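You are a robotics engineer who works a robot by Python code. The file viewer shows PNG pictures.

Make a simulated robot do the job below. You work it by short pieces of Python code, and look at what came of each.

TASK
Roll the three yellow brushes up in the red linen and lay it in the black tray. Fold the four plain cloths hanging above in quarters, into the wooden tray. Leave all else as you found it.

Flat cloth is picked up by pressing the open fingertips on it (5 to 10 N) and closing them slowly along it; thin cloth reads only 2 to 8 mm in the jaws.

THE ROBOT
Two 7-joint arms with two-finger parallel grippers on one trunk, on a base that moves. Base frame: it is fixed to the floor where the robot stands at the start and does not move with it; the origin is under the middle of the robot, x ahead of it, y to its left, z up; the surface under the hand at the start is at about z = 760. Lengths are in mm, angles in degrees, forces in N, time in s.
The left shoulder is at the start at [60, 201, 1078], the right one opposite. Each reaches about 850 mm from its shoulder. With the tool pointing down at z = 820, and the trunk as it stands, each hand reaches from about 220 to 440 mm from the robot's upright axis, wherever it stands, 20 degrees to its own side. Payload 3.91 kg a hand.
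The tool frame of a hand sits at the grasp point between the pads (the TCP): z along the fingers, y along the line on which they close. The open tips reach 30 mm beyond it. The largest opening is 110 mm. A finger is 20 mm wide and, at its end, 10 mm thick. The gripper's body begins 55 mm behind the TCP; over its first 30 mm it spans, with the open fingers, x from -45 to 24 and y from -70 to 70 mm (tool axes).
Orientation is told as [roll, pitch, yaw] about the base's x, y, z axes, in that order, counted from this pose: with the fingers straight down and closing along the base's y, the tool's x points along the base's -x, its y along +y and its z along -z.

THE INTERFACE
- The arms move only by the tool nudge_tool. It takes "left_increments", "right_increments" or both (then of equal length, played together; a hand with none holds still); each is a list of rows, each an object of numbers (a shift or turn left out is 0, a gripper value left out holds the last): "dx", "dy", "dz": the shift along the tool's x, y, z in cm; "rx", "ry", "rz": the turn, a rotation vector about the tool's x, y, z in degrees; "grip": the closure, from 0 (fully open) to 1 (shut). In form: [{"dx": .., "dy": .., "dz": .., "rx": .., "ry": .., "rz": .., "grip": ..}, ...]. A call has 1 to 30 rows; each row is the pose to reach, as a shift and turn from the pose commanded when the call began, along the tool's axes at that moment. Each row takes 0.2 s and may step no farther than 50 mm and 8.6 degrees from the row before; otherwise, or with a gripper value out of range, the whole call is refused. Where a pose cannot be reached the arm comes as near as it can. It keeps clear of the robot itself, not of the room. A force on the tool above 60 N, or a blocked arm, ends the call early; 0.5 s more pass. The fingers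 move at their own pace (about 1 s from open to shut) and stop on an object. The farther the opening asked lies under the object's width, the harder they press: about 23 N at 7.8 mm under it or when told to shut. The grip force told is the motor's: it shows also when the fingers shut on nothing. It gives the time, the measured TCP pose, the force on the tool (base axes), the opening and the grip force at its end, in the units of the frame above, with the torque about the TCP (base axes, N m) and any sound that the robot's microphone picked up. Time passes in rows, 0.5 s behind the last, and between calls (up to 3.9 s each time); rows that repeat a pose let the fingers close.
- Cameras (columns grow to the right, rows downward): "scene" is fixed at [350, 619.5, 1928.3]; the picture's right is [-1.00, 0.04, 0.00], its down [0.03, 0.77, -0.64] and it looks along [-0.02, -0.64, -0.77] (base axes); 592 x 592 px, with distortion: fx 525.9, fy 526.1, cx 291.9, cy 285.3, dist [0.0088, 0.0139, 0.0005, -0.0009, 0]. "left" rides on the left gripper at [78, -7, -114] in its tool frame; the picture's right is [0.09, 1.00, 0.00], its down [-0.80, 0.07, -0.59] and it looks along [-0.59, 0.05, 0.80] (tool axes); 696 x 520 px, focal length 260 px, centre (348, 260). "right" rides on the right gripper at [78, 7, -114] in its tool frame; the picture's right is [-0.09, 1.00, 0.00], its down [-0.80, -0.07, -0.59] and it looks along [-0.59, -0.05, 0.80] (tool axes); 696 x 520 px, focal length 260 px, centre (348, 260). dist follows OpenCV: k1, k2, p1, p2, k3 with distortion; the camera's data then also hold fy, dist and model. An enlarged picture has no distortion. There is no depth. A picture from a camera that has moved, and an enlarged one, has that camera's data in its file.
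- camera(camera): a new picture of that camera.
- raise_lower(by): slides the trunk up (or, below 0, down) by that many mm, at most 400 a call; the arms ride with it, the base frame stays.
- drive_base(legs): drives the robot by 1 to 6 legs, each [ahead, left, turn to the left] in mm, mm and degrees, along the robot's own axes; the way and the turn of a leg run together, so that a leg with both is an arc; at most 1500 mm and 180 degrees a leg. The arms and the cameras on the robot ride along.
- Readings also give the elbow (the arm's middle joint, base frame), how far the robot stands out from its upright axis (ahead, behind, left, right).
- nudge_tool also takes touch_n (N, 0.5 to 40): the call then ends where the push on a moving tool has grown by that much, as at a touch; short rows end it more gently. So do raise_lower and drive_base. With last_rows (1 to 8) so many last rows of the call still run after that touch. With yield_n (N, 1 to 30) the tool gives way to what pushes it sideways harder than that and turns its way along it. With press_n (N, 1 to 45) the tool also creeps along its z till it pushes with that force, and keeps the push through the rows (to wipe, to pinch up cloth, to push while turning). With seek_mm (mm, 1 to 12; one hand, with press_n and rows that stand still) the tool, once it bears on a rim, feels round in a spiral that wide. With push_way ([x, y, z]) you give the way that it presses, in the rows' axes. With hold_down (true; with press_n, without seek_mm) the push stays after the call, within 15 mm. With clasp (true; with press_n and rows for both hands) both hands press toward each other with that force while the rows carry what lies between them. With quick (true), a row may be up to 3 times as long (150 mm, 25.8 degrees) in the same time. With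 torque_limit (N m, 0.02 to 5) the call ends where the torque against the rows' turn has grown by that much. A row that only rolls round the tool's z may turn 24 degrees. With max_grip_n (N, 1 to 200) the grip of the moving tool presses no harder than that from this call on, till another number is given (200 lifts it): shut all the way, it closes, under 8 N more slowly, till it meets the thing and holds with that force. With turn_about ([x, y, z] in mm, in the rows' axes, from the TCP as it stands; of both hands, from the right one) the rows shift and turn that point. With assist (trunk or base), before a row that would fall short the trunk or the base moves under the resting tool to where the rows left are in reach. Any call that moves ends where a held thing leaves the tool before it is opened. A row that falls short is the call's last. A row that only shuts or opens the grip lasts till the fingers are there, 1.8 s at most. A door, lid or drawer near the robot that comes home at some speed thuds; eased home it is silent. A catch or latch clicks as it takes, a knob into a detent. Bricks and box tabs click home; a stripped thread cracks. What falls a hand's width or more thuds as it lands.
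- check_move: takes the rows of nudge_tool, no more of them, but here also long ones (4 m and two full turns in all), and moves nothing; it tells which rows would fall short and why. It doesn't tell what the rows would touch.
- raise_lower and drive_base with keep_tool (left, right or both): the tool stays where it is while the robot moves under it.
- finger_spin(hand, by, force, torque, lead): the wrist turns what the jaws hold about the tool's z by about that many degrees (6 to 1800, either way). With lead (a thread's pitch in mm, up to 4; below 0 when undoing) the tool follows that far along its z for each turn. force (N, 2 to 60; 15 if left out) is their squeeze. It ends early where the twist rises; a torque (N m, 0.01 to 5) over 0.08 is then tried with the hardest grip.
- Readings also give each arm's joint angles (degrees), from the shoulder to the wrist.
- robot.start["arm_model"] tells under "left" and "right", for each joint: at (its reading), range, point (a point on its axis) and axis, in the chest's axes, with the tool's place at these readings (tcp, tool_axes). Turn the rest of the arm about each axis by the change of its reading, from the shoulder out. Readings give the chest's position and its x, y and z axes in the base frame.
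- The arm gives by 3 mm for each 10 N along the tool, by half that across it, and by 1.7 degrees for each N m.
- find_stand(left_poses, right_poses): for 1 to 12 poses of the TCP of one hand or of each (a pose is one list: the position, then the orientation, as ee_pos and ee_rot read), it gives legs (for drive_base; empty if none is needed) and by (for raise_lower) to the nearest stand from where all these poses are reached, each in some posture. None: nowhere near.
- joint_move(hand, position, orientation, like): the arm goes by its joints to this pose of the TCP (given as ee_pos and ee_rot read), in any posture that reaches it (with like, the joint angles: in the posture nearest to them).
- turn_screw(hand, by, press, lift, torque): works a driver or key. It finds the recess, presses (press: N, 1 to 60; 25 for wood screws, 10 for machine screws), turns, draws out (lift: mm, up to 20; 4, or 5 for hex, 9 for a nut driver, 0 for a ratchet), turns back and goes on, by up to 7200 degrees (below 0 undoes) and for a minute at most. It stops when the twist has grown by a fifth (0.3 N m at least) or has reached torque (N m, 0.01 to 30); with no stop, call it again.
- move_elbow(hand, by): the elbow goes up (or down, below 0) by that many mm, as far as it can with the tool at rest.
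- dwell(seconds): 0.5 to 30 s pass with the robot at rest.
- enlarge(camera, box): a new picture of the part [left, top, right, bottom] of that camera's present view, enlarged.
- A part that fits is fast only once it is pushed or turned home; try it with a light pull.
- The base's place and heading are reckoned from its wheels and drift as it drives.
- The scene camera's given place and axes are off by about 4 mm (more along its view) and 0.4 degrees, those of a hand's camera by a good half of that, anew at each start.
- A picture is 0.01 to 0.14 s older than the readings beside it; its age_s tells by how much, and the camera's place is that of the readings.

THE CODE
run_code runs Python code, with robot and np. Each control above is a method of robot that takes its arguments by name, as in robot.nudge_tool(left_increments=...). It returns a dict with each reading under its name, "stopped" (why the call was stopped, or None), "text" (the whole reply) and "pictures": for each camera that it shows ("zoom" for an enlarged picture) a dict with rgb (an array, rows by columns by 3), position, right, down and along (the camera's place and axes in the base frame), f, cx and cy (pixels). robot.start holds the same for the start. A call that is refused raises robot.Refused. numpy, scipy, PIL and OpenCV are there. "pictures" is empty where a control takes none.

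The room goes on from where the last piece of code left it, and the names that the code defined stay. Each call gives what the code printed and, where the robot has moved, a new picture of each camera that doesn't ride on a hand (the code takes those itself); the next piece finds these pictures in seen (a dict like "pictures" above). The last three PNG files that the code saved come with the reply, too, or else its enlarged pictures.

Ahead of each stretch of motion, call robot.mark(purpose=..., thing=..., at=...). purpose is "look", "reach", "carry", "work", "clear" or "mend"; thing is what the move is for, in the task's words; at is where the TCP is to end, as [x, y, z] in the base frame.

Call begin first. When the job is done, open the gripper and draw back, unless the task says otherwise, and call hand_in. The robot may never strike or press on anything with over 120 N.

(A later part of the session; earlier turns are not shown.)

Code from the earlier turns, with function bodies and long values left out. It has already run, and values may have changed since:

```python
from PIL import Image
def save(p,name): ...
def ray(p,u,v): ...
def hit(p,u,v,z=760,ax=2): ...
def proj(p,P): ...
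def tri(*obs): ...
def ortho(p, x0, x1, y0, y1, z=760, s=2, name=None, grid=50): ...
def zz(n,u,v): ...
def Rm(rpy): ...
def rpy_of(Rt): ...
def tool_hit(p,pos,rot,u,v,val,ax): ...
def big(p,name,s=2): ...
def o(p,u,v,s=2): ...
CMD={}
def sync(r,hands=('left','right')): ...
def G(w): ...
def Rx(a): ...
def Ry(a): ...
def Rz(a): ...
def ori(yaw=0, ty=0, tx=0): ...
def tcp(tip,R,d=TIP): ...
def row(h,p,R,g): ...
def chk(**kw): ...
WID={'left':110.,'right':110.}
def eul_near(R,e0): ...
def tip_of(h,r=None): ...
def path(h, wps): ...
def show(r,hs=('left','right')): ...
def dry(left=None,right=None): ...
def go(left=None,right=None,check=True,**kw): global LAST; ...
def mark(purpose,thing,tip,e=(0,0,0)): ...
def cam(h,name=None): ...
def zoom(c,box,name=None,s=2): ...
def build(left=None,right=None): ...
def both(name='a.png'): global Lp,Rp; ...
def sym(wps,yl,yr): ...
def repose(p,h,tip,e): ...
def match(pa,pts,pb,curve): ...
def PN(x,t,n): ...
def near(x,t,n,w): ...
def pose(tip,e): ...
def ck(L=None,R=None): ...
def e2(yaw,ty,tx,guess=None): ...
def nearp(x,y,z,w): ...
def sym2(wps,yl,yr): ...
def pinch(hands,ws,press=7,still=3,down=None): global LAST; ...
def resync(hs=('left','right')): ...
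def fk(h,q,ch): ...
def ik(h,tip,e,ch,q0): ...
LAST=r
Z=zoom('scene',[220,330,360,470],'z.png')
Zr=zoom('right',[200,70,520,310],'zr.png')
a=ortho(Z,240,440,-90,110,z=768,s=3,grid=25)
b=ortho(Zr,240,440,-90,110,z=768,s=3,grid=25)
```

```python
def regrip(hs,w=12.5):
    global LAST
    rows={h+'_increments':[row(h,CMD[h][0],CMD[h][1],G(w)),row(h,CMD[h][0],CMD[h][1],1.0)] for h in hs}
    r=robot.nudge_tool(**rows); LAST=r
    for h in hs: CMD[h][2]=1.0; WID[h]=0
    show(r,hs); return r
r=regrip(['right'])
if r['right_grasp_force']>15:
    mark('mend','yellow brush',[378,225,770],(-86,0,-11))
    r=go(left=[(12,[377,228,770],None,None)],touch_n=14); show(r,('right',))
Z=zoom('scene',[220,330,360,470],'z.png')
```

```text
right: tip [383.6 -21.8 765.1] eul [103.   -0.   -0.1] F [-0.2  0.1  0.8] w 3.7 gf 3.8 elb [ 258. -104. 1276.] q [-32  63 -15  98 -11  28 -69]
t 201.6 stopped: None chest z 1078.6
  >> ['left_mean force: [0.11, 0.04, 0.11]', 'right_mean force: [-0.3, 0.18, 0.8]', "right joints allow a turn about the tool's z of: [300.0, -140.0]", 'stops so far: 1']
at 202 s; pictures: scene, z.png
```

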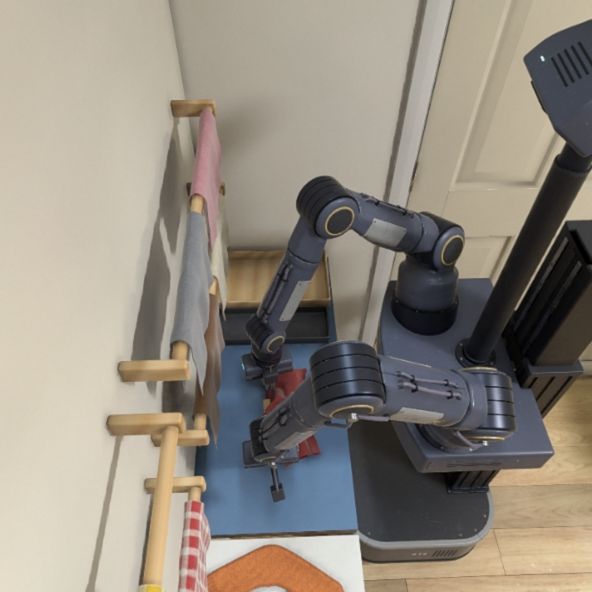

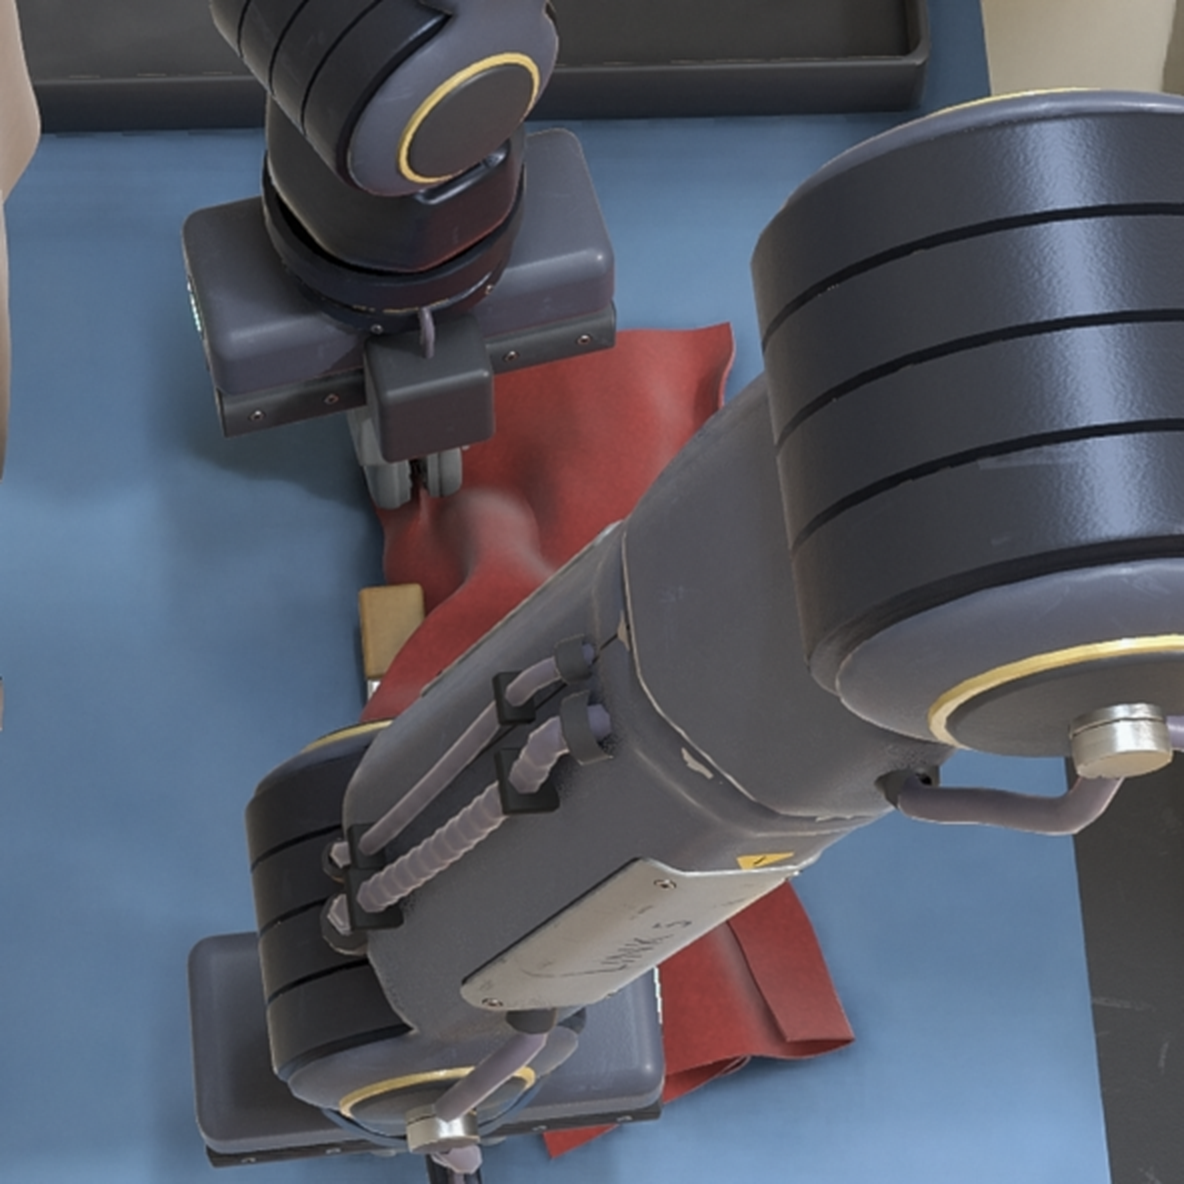

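```python
r=robot.nudge_tool(right_increments=[dict(grip=1.0)]*2,max_grip_n=200); LAST=r; show(r,('right',)); print(r['text'])
Zr=zoom('right',[270,150,450,285],'zr.png')
```

```text
right: tip [383.6 -21.8 765.1] eul [103.   -0.   -0.1] F [-0.2  0.3  0.7] w 3.7 gf 3.9 elb [ 258. -104. 1276.] q [-32  63 -15  98 -11  28 -69]
t 202.1 stopped: None chest z 1078.6
  >> ['left_mean force: [0.1, 0.04, 0.11]', 'right_mean force: [-0.38, 0.11, 0.82]', "right joints allow a turn about the tool's z of: [300.0, -140.0]", 'stops so far: 1']
time_s: 202.1
left_ee_pos: [378.9, 175.0, 797.6]
left_ee_rot: [-0.7, -11.4, -85.8]
left_wrist_force: [0.0, 0.1, 0.2]
left_mean force: [0.1, 0.04, 0.11]
left_ft_torque: [0.01, 0.01, -0.01]
left_width: 15.0
left_grasp_force: 22.9
left_joint angles: [-3.4, 50.4, -12.5, 108.0, 2.5, 21.5, -92.8]
left_elbow: [262.0, 259.0, 1287.0]
right_ee_pos: [383.6, -21.7, 795.1]
right_ee_rot: [0.0, 0.1, 103.0]
right_wrist_force: [-0.2, 0.3, 0.7]
right_mean force: [-0.38, 0.11, 0.82]
right_ft_torque: [-0.07, 0.02, -0.01]
right_width: 3.7
right_grasp_force: 3.9
right_joint angles: [-32.0, 63.4, -14.9, 97.8, -10.6, 28.3, -69.0]
right_elbow: [258.0, -104.0, 1276.0]
right joints allow a turn about the tool's z of: [300.0, -140.0]
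trunk travel left (down, up): [-523.0, 67.0]
robot x, y, heading: [-57.9, -0.6, -0.1]
stands out: [500.0, 290.0, 320.0, 300.0]
chest position: [-55.7, -0.9, 1078.6]
chest axes: [[1.0, -0.0009, -0.0022], [0.0009, 1.0, -0.0006], [0.0022, 0.0006, 1.0]]
stops so far: 1
at 202 s; pictures: scene, zr.png
```

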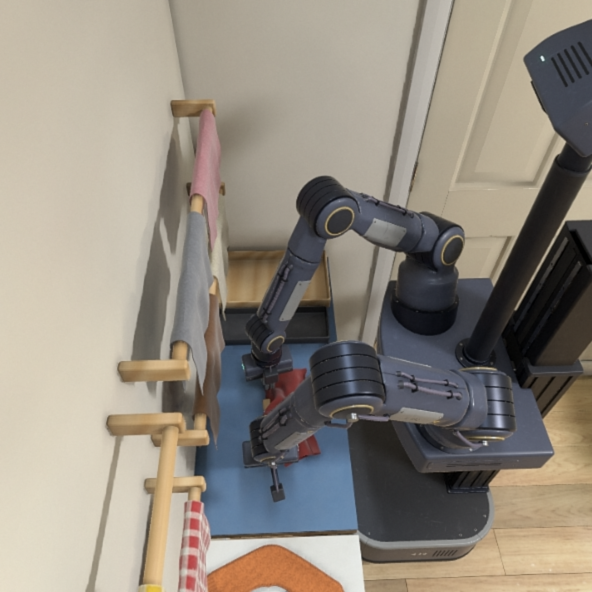

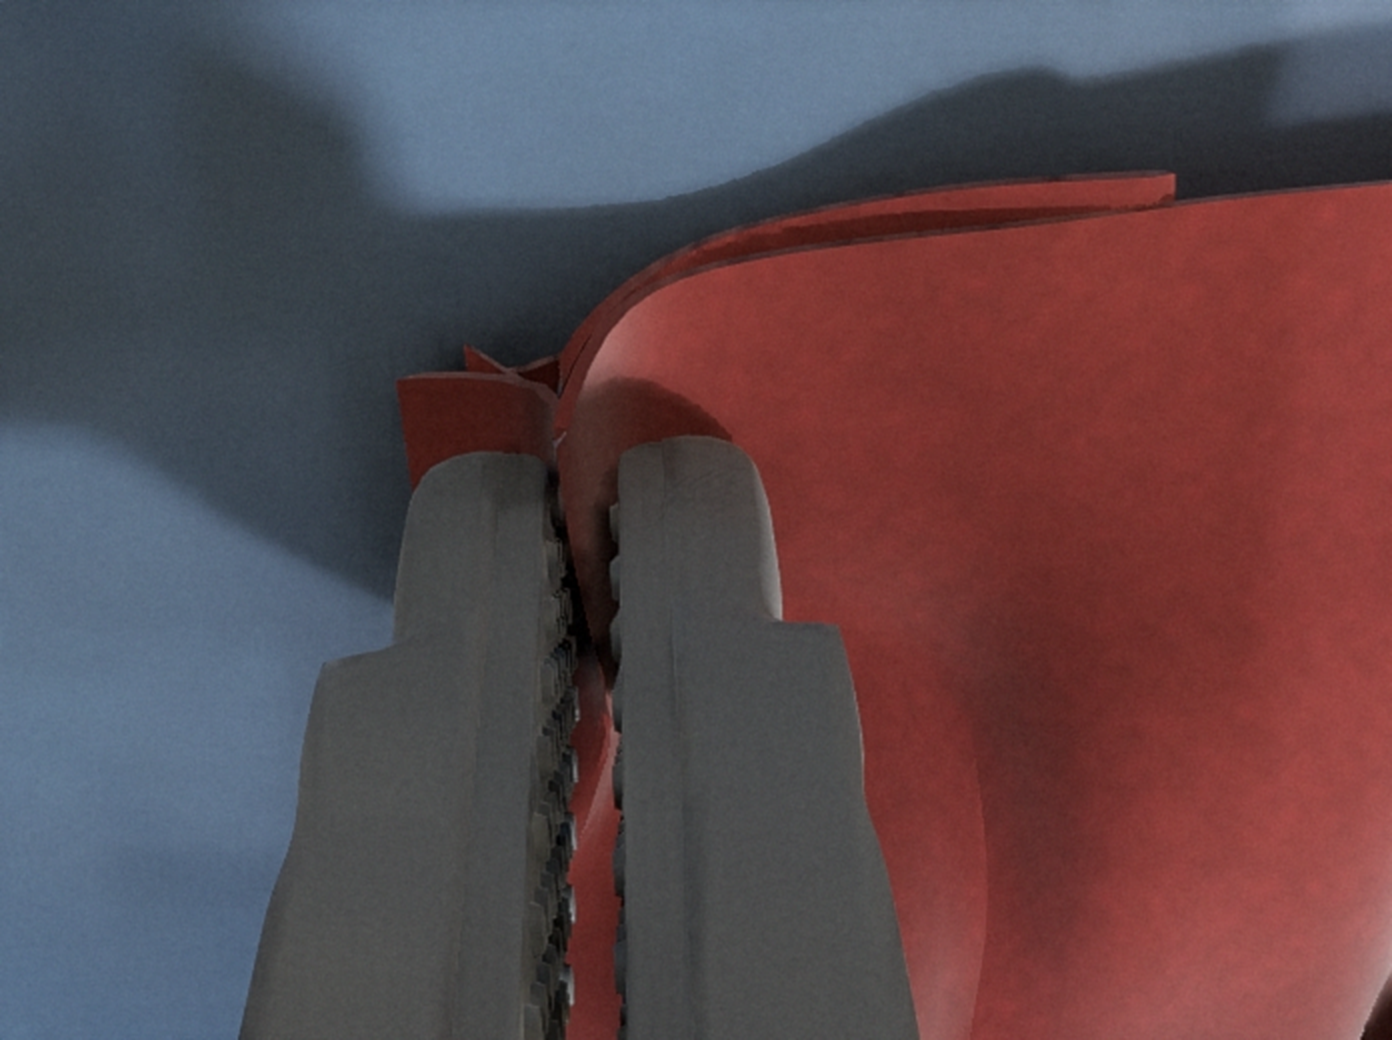

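```python
mark('mend','yellow brush',[377,205,770],(-86,0,-11))
r=go(left=[(8,[378,200,769],None,None)],touch_n=10); show(r,('right',))
Z=zoom('scene',[220,330,360,470],'z.png')
Zr=zoom('right',[270,150,450,285],'zr.png')
```

```text
left: tip [376.7 198.  768.4] eul [-86.   -0.  -11.5] F [ 0.1 -3.3 -0.4] w 15.0 gf 22.4 elb [ 256.  281. 1286.] q [  1  49 -12 108   1  22 -96]
t 204.2 stopped: None chest z 1078.6
  >> ["left joints allow a turn about the tool's z of: [130.0, -320.0]", 'stops so far: 1']
right: tip [383.6 -19.8 765.6] eul [103.   -0.    0.3] F [-0.1  3.6  1.4] w 3.7 gf 4.3 elb [ 258. -105. 1276.] q [-32  63 -15  98 -10  28 -69]
t 204.2 stopped: None chest z 1078.6
  >> ["left joints allow a turn about the tool's z of: [130.0, -320.0]", 'stops so far: 1']
at 205 s; pictures: scene, z.png, zr.png
```

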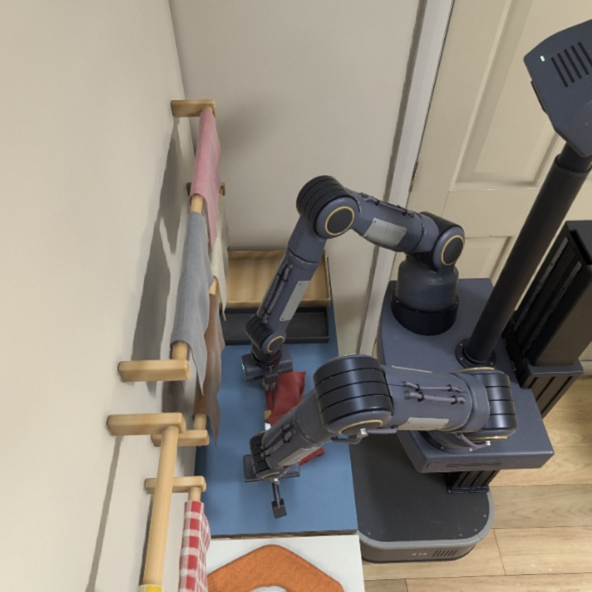

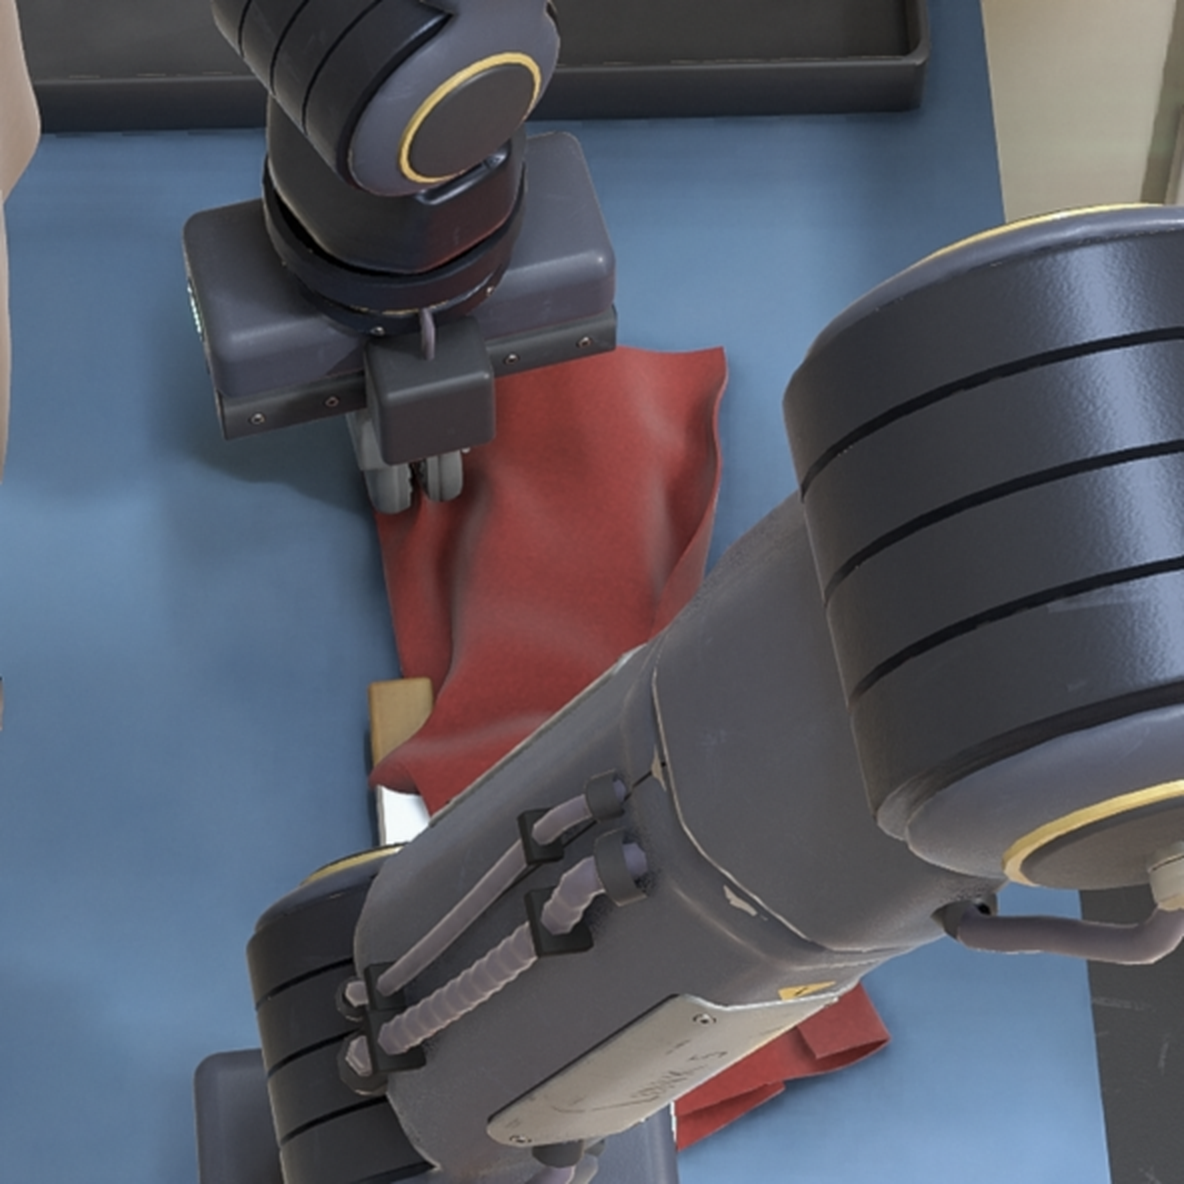

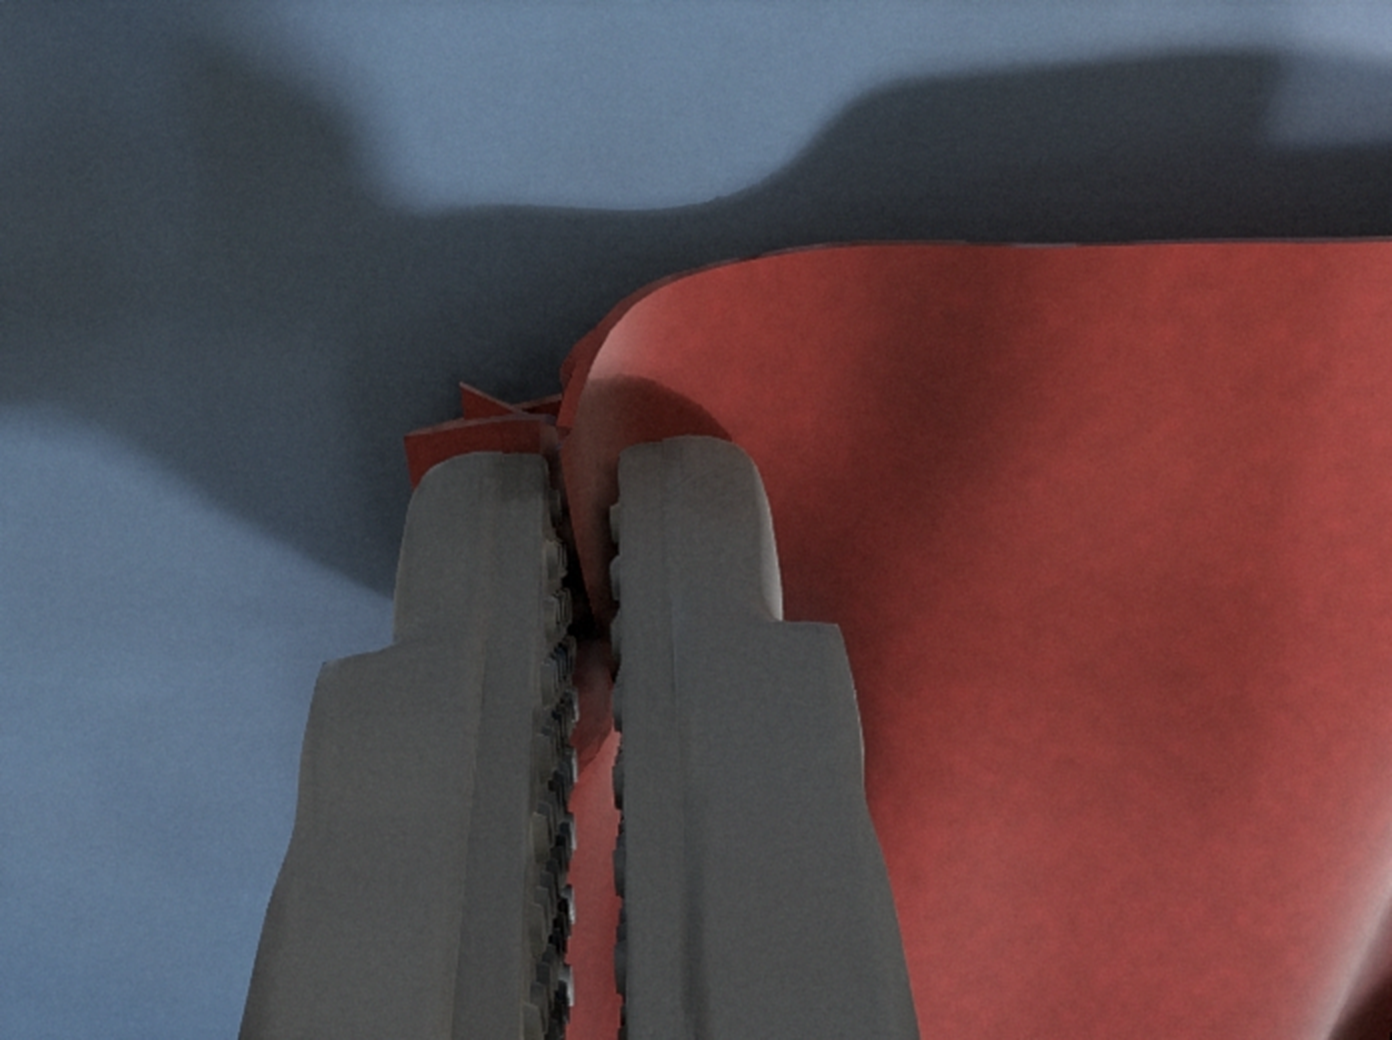

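```python
mark('mend','yellow brush',[372,235,769],(-88,0,-10))
r=go(left=[(9,[376,232,768],(-90,0,-10),None)],touch_n=8); show(r,('right',))
Z=zoom('scene',[220,330,360,470],'z.png')
```

```text
left: tip [375.2 230.5 768.1] eul [-89.8  -0.1 -10.2] F [ 0.2 -1.2 -0.1] w 15.0 gf 23.2 elb [ 250.  298. 1286.] q [   5   47  -12  107   -2   23 -101]
t 208.0 stopped: None chest z 1078.6
  >> ["left joints allow a turn about the tool's z of: [120.0, -330.0]", 'stops so far: 1']
right: tip [383.5 -21.3 765.4] eul [103.   0.   0.] F [0.  1.4 1.8] w 3.7 gf 3.3 elb [ 258. -105. 1276.] q [-32  63 -15  98 -11  28 -69]
t 208.0 stopped: None chest z 1078.6
  >> ["left joints allow a turn about the tool's z of: [120.0, -330.0]", 'stops so far: 1']
at 208 s; pictures: scene, z.png
```

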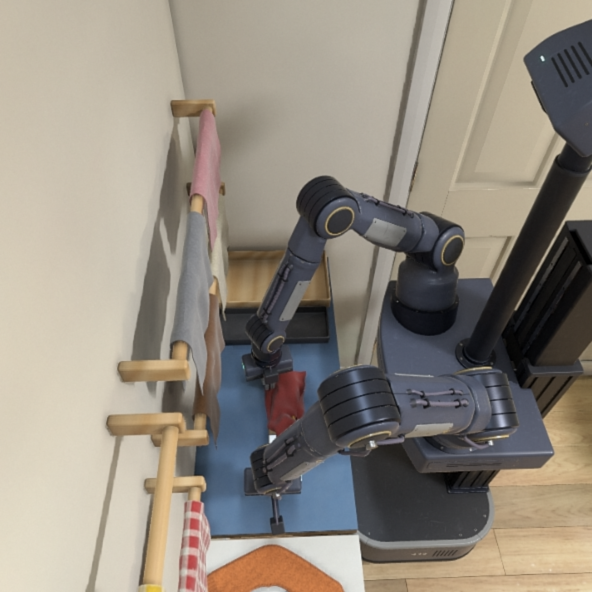

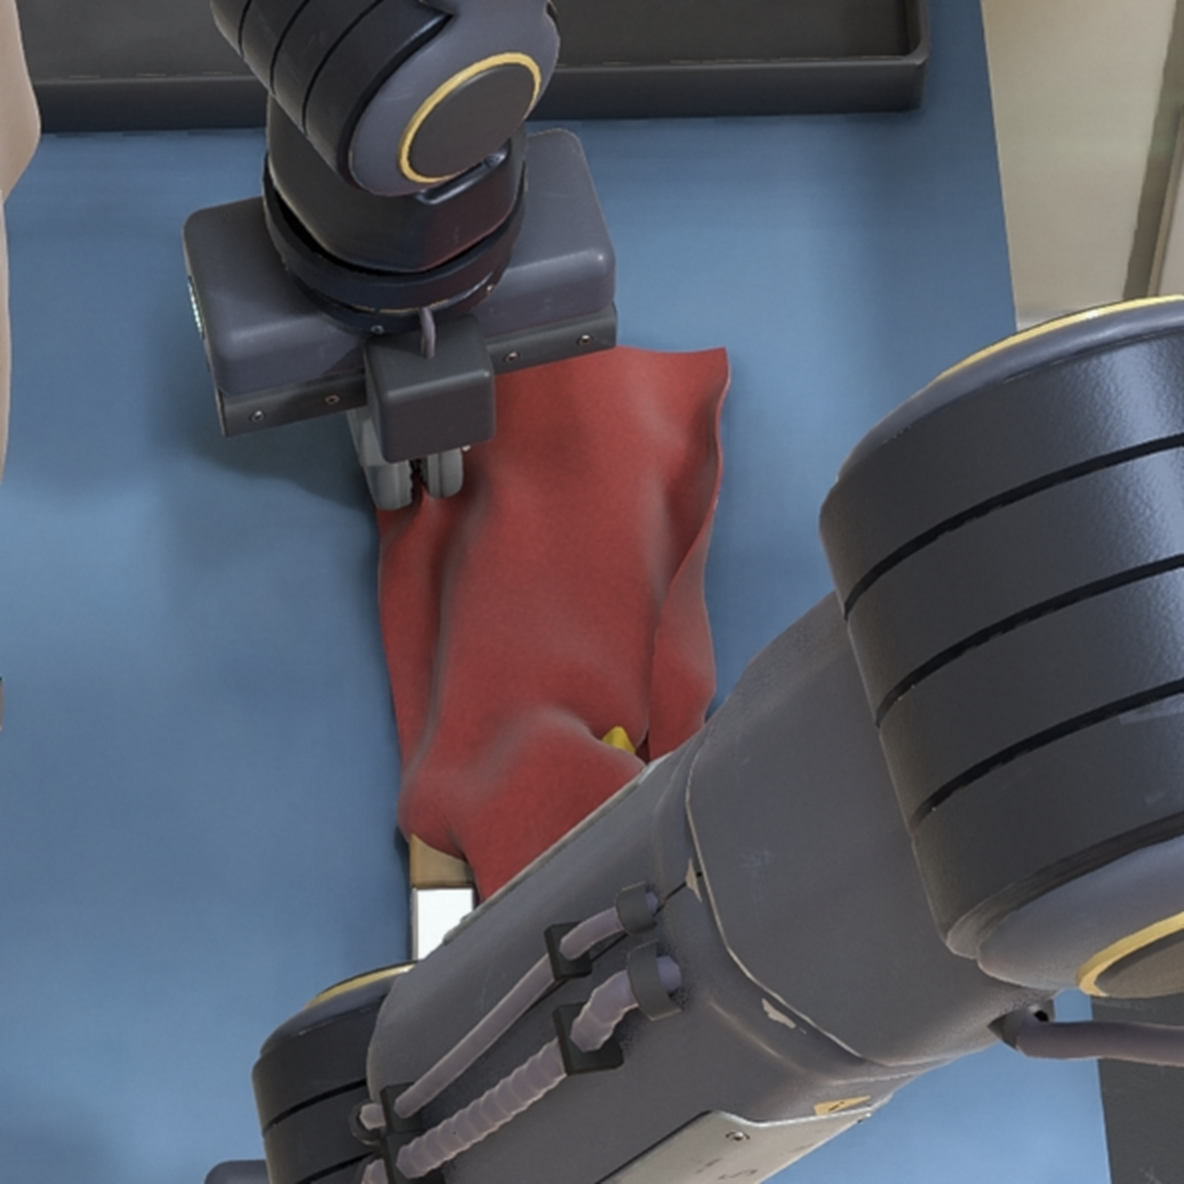

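```python
resync(('right',)); CMD['right'][2]=1.0
mark('mend','yellow brush',[345,270,766],(-90,0,-10))
r=go(left=[(6,[345,226,768],None,None),(9,[345,275,766],None,None)],right=[(6,[338,-27,767],(98,0,0),None),(9,[328,-80,767],(92,0,0),None)])
Z=zoom('scene',[230,330,380,480],'z.png')
```

```text
left: tip [344.  274.2 765.4] eul [-89.8  -0.1 -10.1] F [ 0.  -0.2 -0.1] w 15.0 gf 22.7 elb [ 231.  334. 1289.] q [  13   44  -11  111   -5   22 -106]
right: tip [327.1 -79.9 764.7] eul [92.  -0.1  0.2] F [-0.5  1.6  4.4] w 3.7 gf 4.7 elb [ 246. -126. 1299.] q [-31  58 -19 114  -9  17 -63]
t 211.7 stopped: None chest z 1078.6
  >> ["left joints allow a turn about the tool's z of: [110.0, -340.0]", "right joints allow a turn about the tool's z of: [300.0, -160.0]", 'stops so far: 1']
at 212 s; pictures: scene, z.png
```

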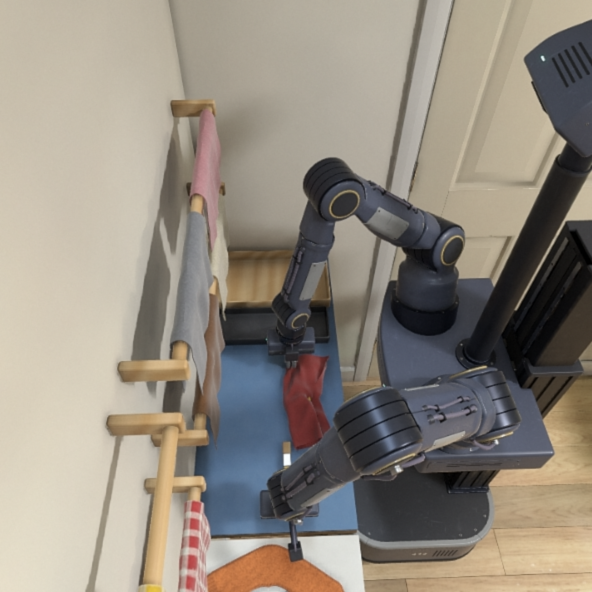

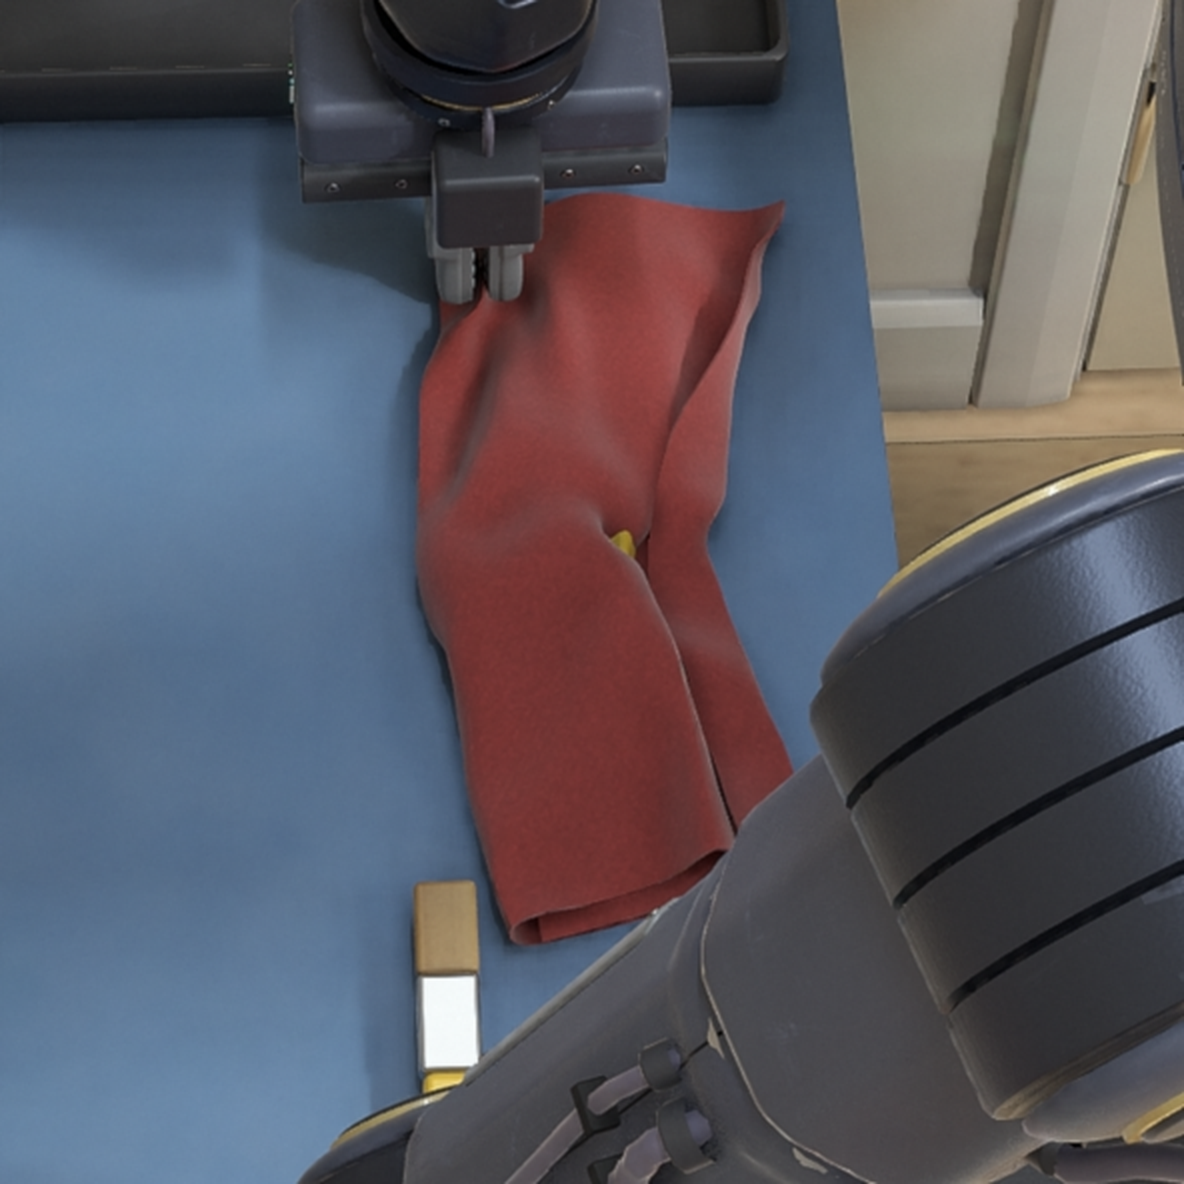

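```python
mark('mend','yellow brush',[262,293,765],(-90,0,-10))
r=go(left=[(2,[345,290,772],None,None),(4,[262,293,770],None,None),(2,[262,293,765],None,None),(1,None,None,28),(2,[262,293,800],None,None),(6,[262,135,860],(-80,0,-8),30)],
     right=[(1,None,None,22),(1,[328,-80,775],None,24),(6,[290,-70,850],(90,0,6),30),(9,None,None,None)])
resync()
both('a.png')
Zr=zoom('right',[200,70,520,310],'zr.png')
Zl=zoom('left',[200,70,520,310],'zl.png')
```

```text
left: tip [260.6 134.3 860.4] eul [-79.9   0.   -8.2] F [0.1 0.2 0. ] w 30.9 gf 0.0 elb [ 152.  227. 1381.] q [-27  30 -22 133  -2  20 -70]
right: tip [289.6 -70.9 846.7] eul [90.1  0.2  5.9] F [-0.4  0.2 -0.3] w 29.2 gf 0.1 elb [ 184. -180. 1363.] q [-33  40 -16 124  -8  22 -62]
t 217.3 stopped: None chest z 1079.0
  >> ["left joints allow a turn about the tool's z of: [160.0, -310.0]", "right joints allow a turn about the tool's z of: [300.0, -160.0]", 'stops so far: 1']
at 217 s; pictures: scene, a.png, zr.png, zl.png
```

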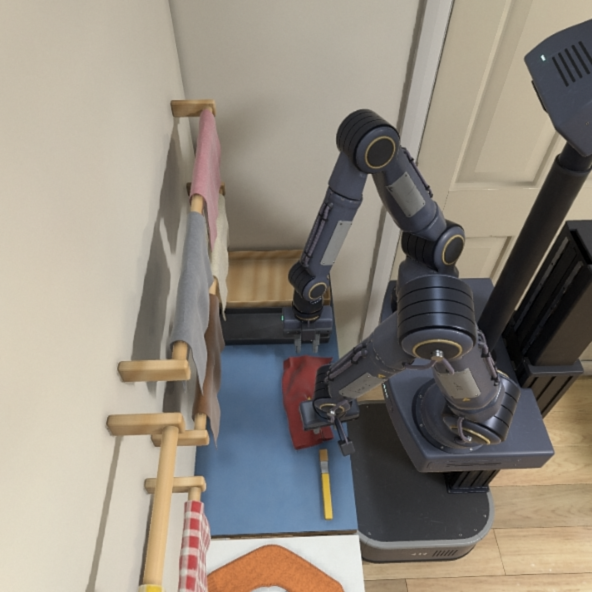

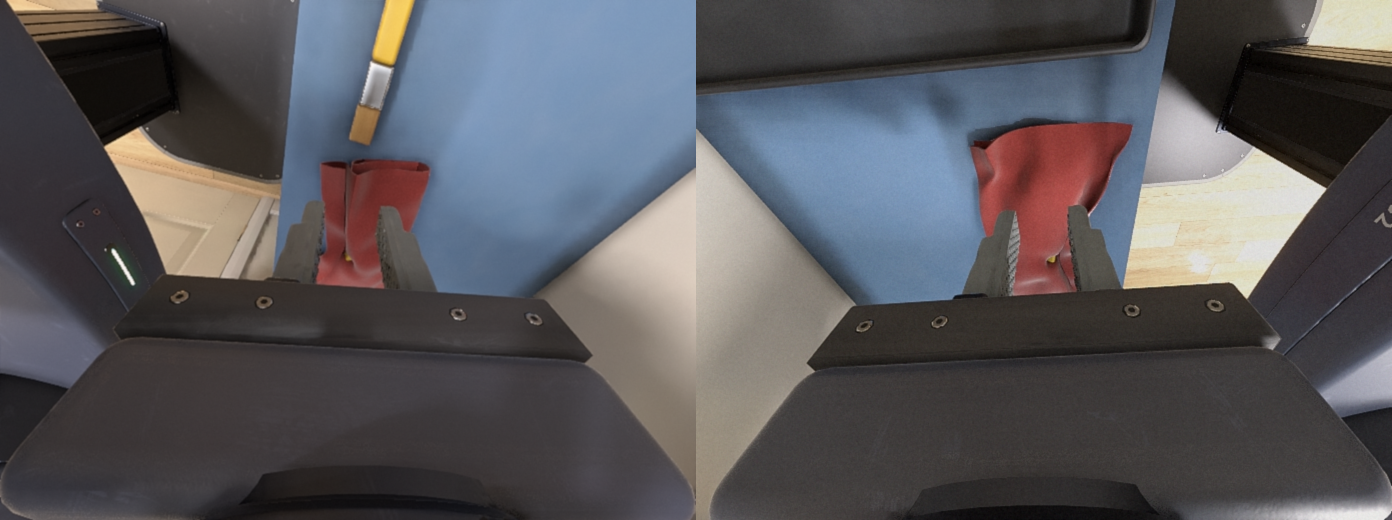

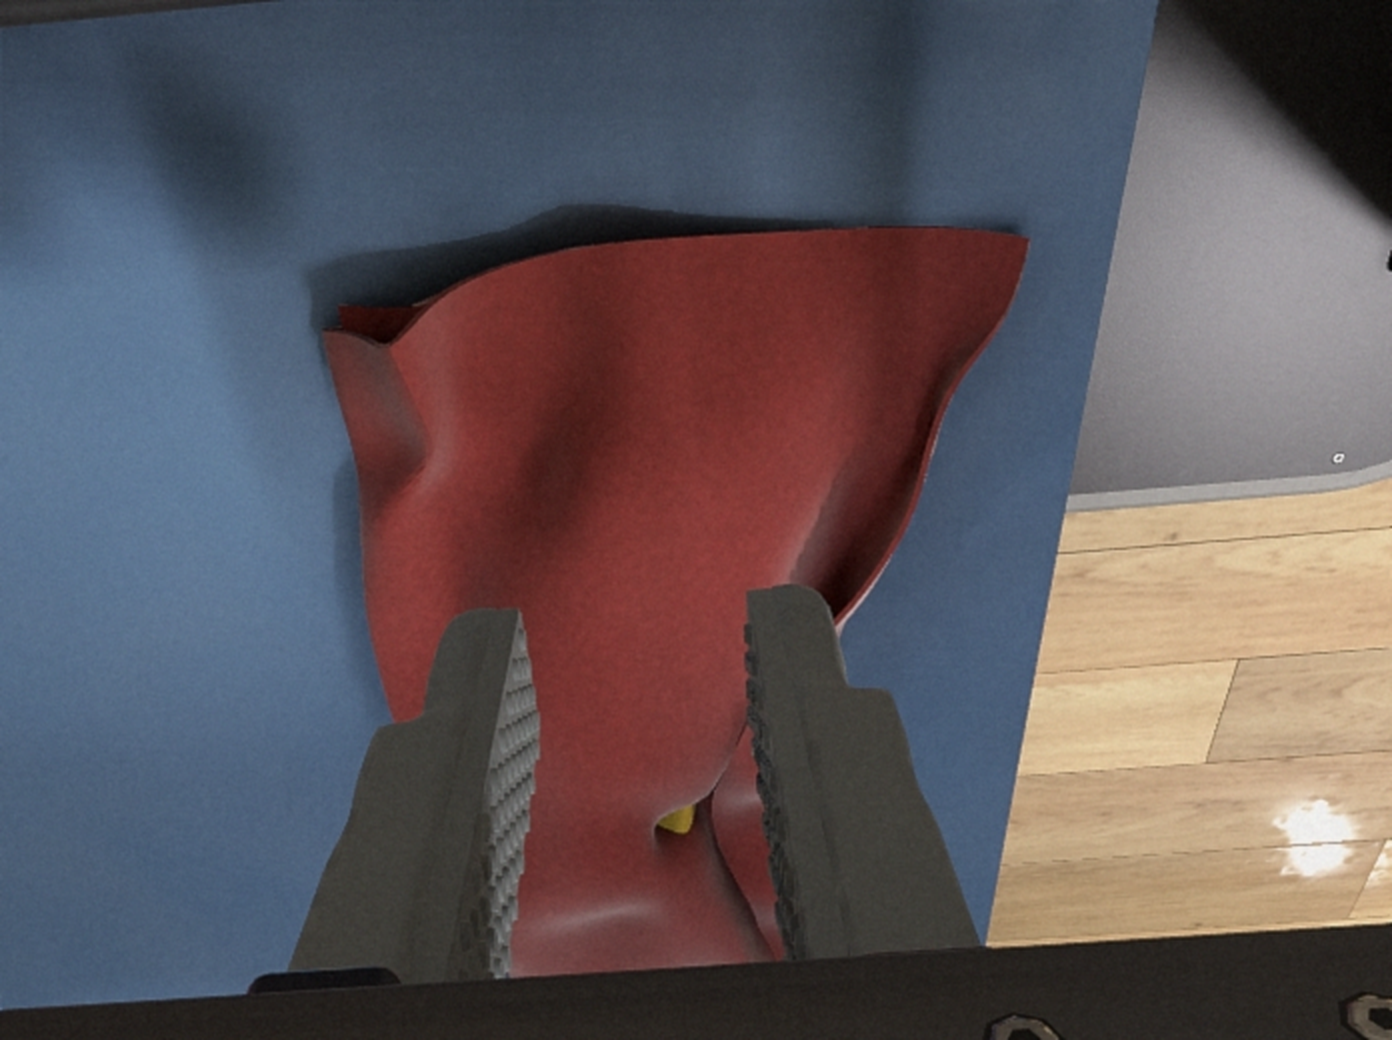

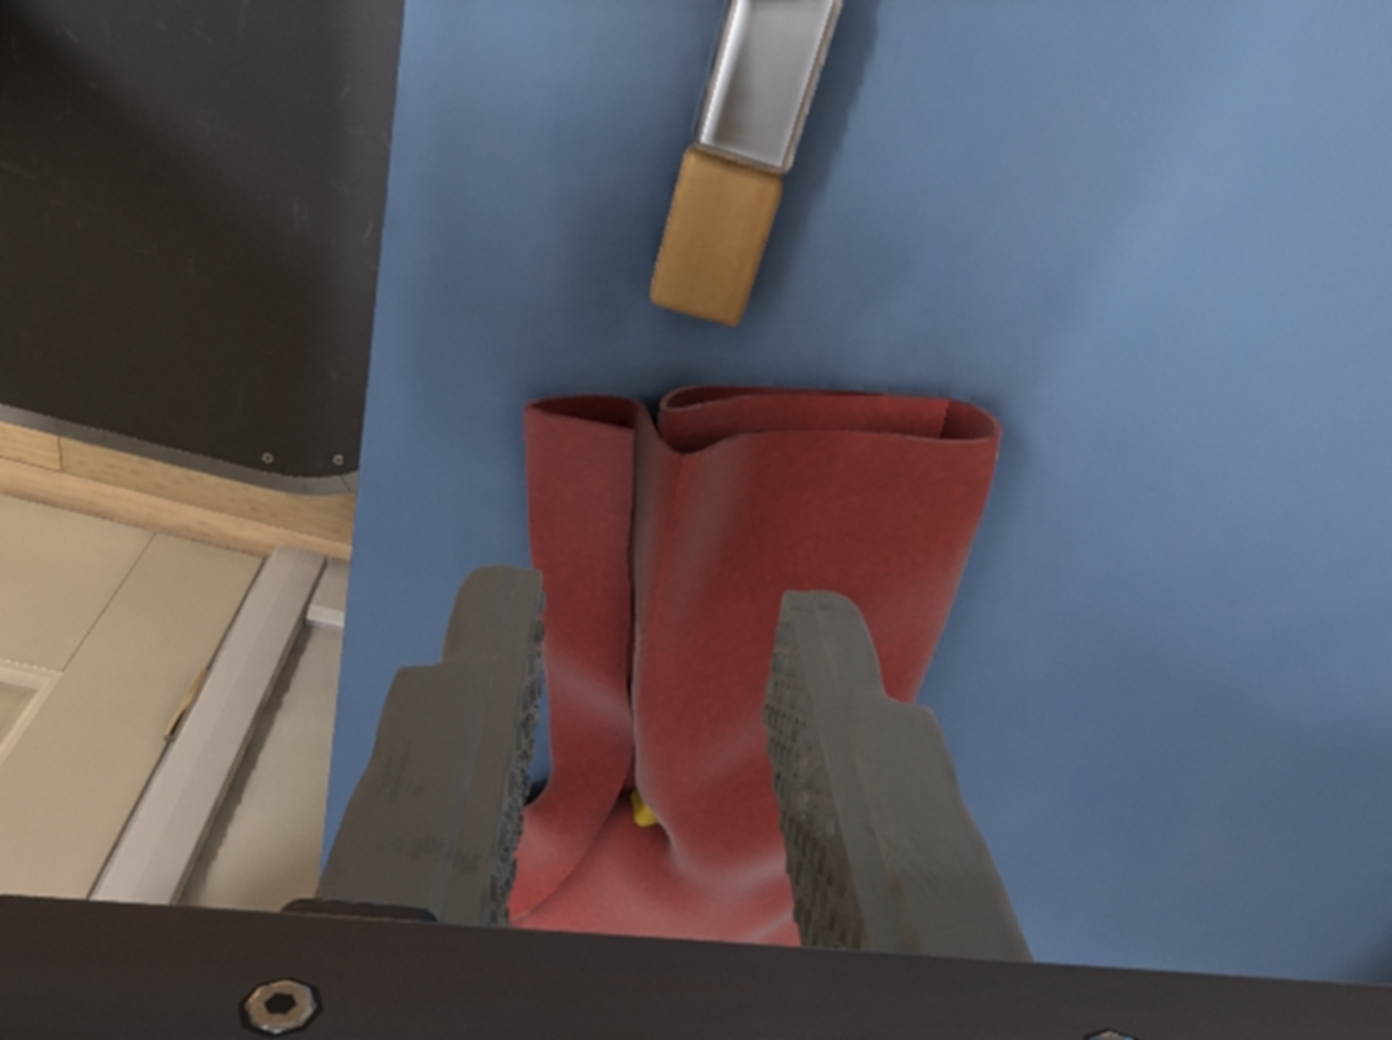

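```python
Z=zoom('scene',[250,340,380,470],'z.png')
a=ortho(Zl,200,370,-130,170,z=770,s=3,grid=25); b=ortho(Zr,200,370,-130,170,z=770,s=3,grid=25); c=ortho(Z,200,370,-130,170,z=770,s=3,grid=25)
Image.fromarray(np.vstack([a,b,c])).save('o.png')
print(tri(o(Zl,645,810),o(Zr,678,818)))
```

```text
(array([287.9,  24.6, 773.2]), [1.1, 1.1])
at 217 s; pictures: z.png, o.png
```

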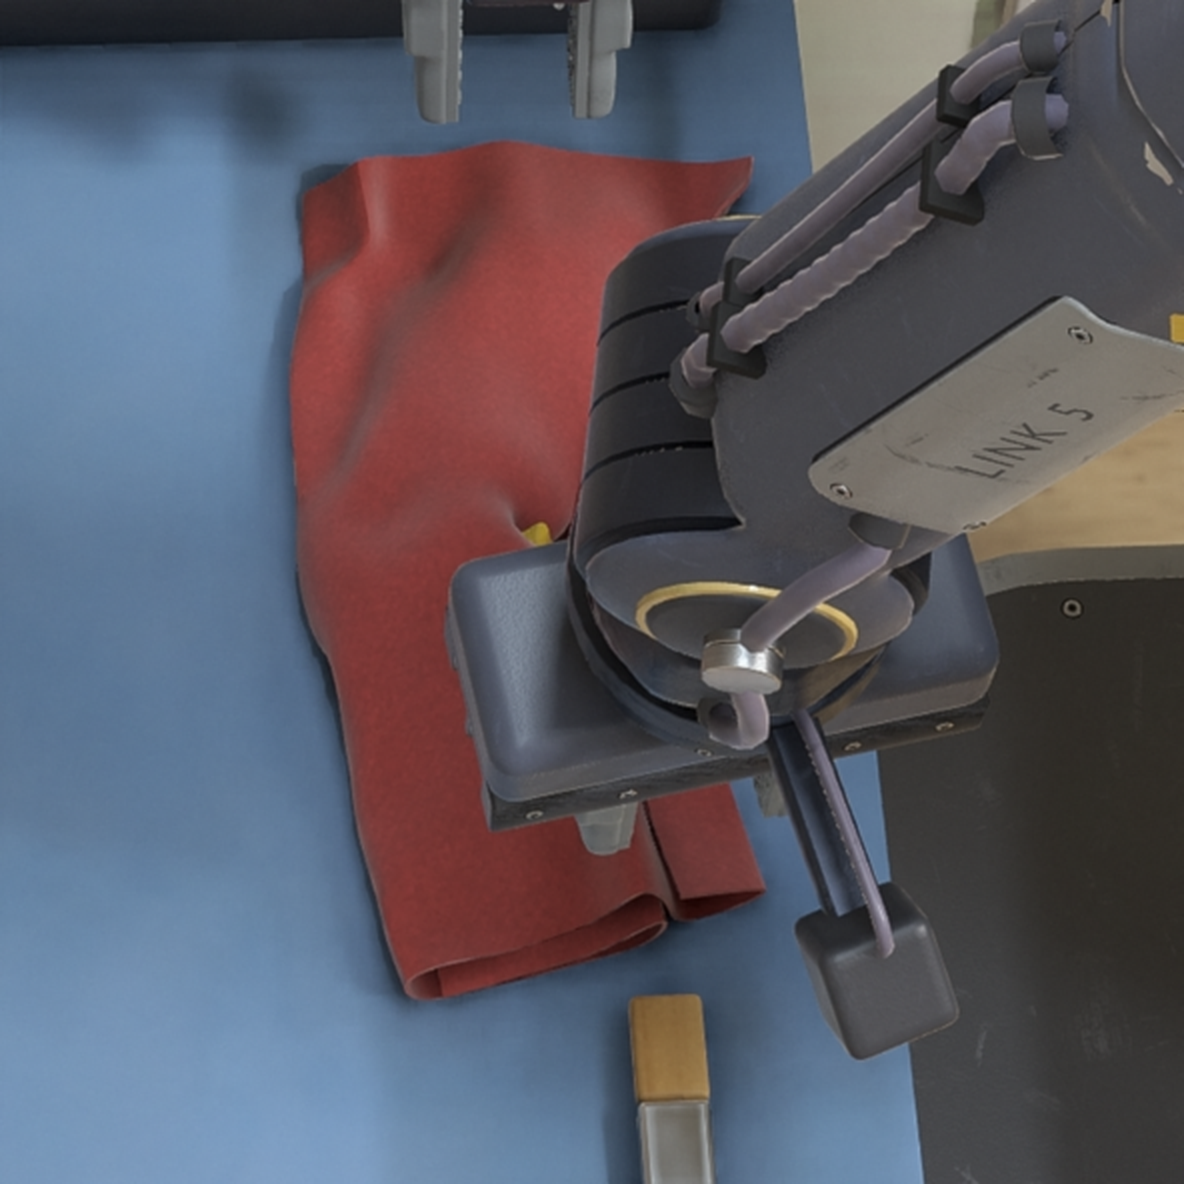

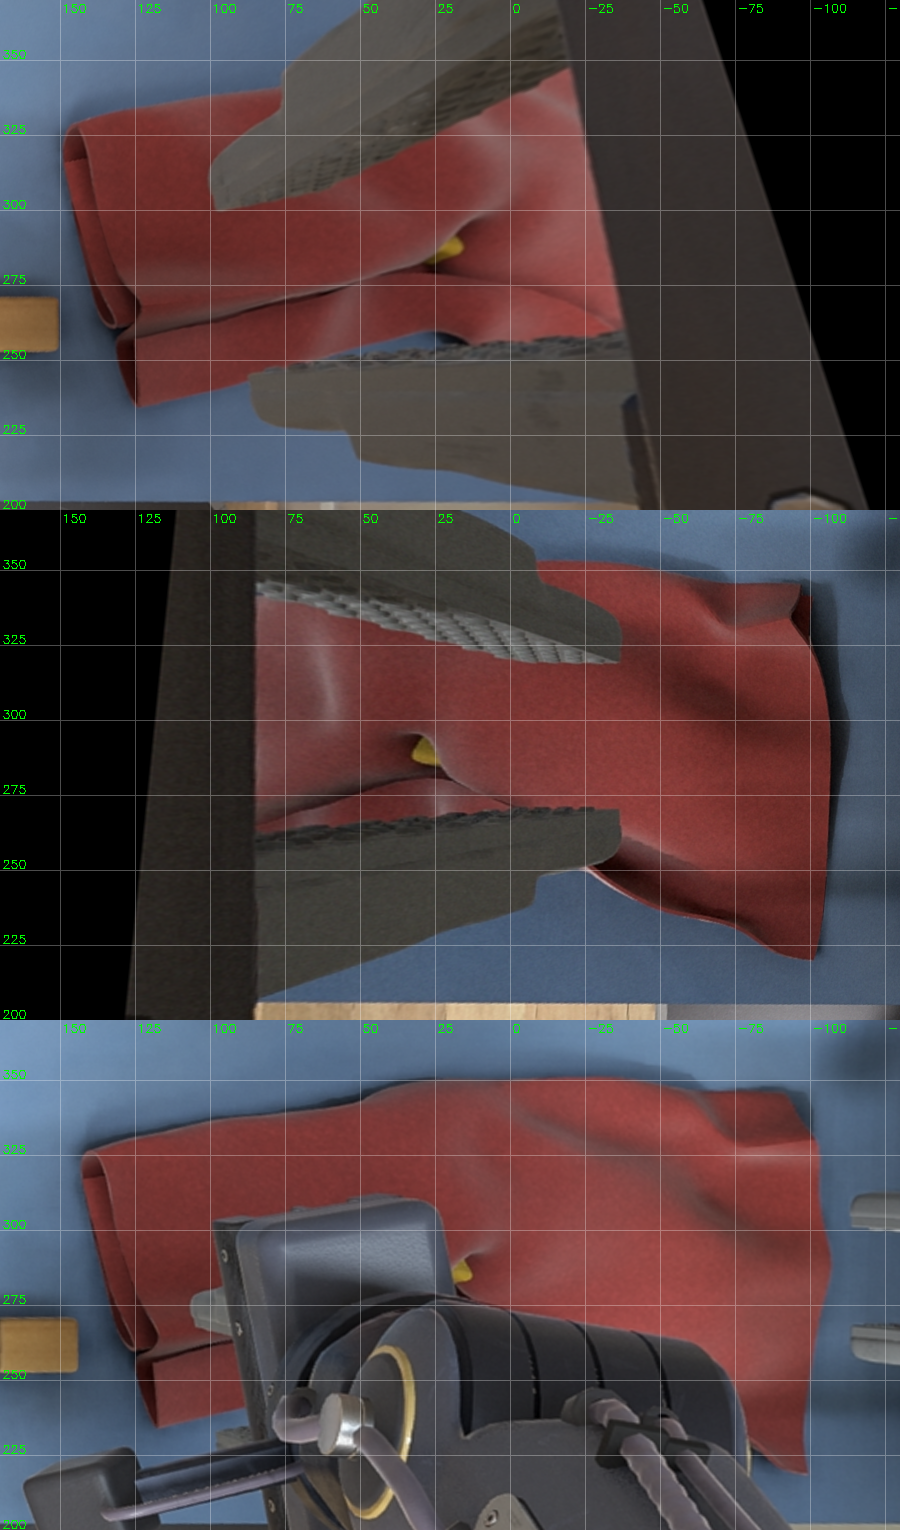

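```python
mark('mend','red linen',[244,102,764],(-78,0,-4))
r=go(left=[(4,[244,102,800],(-78,0,-4),24),(3,[244,102,765],None,None)],right=[(4,[243,-48,805],(72,0,4),26),(3,[243,-48,765],None,None)])
both('a.png')
```

```text
left: tip [244.7 101.8 764.7] eul [-78.1  -0.1  -3.9] F [-0.1  0.   1.9] w 23.8 gf 0.0 elb [ 239.9  139.  1311. ] q [-30  54 -19 132   1   0 -61]
right: tip [242.3 -48.1 765.1] eul [71.9 -0.2  4. ] F [-0.1  0.3 -0.2] w 26.2 gf 0.1 elb [ 223.  -95. 1310.] q [-39  58 -17 128   1   3 -44]
t 219.2 stopped: None chest z 1078.9
  >> ["left joints allow a turn about the tool's z of: [270.0, -360.0]", "right joints allow a turn about the tool's z of: [290.0, -200.0]", 'stops so far: 1']
at 220 s; pictures: scene, a.png
```

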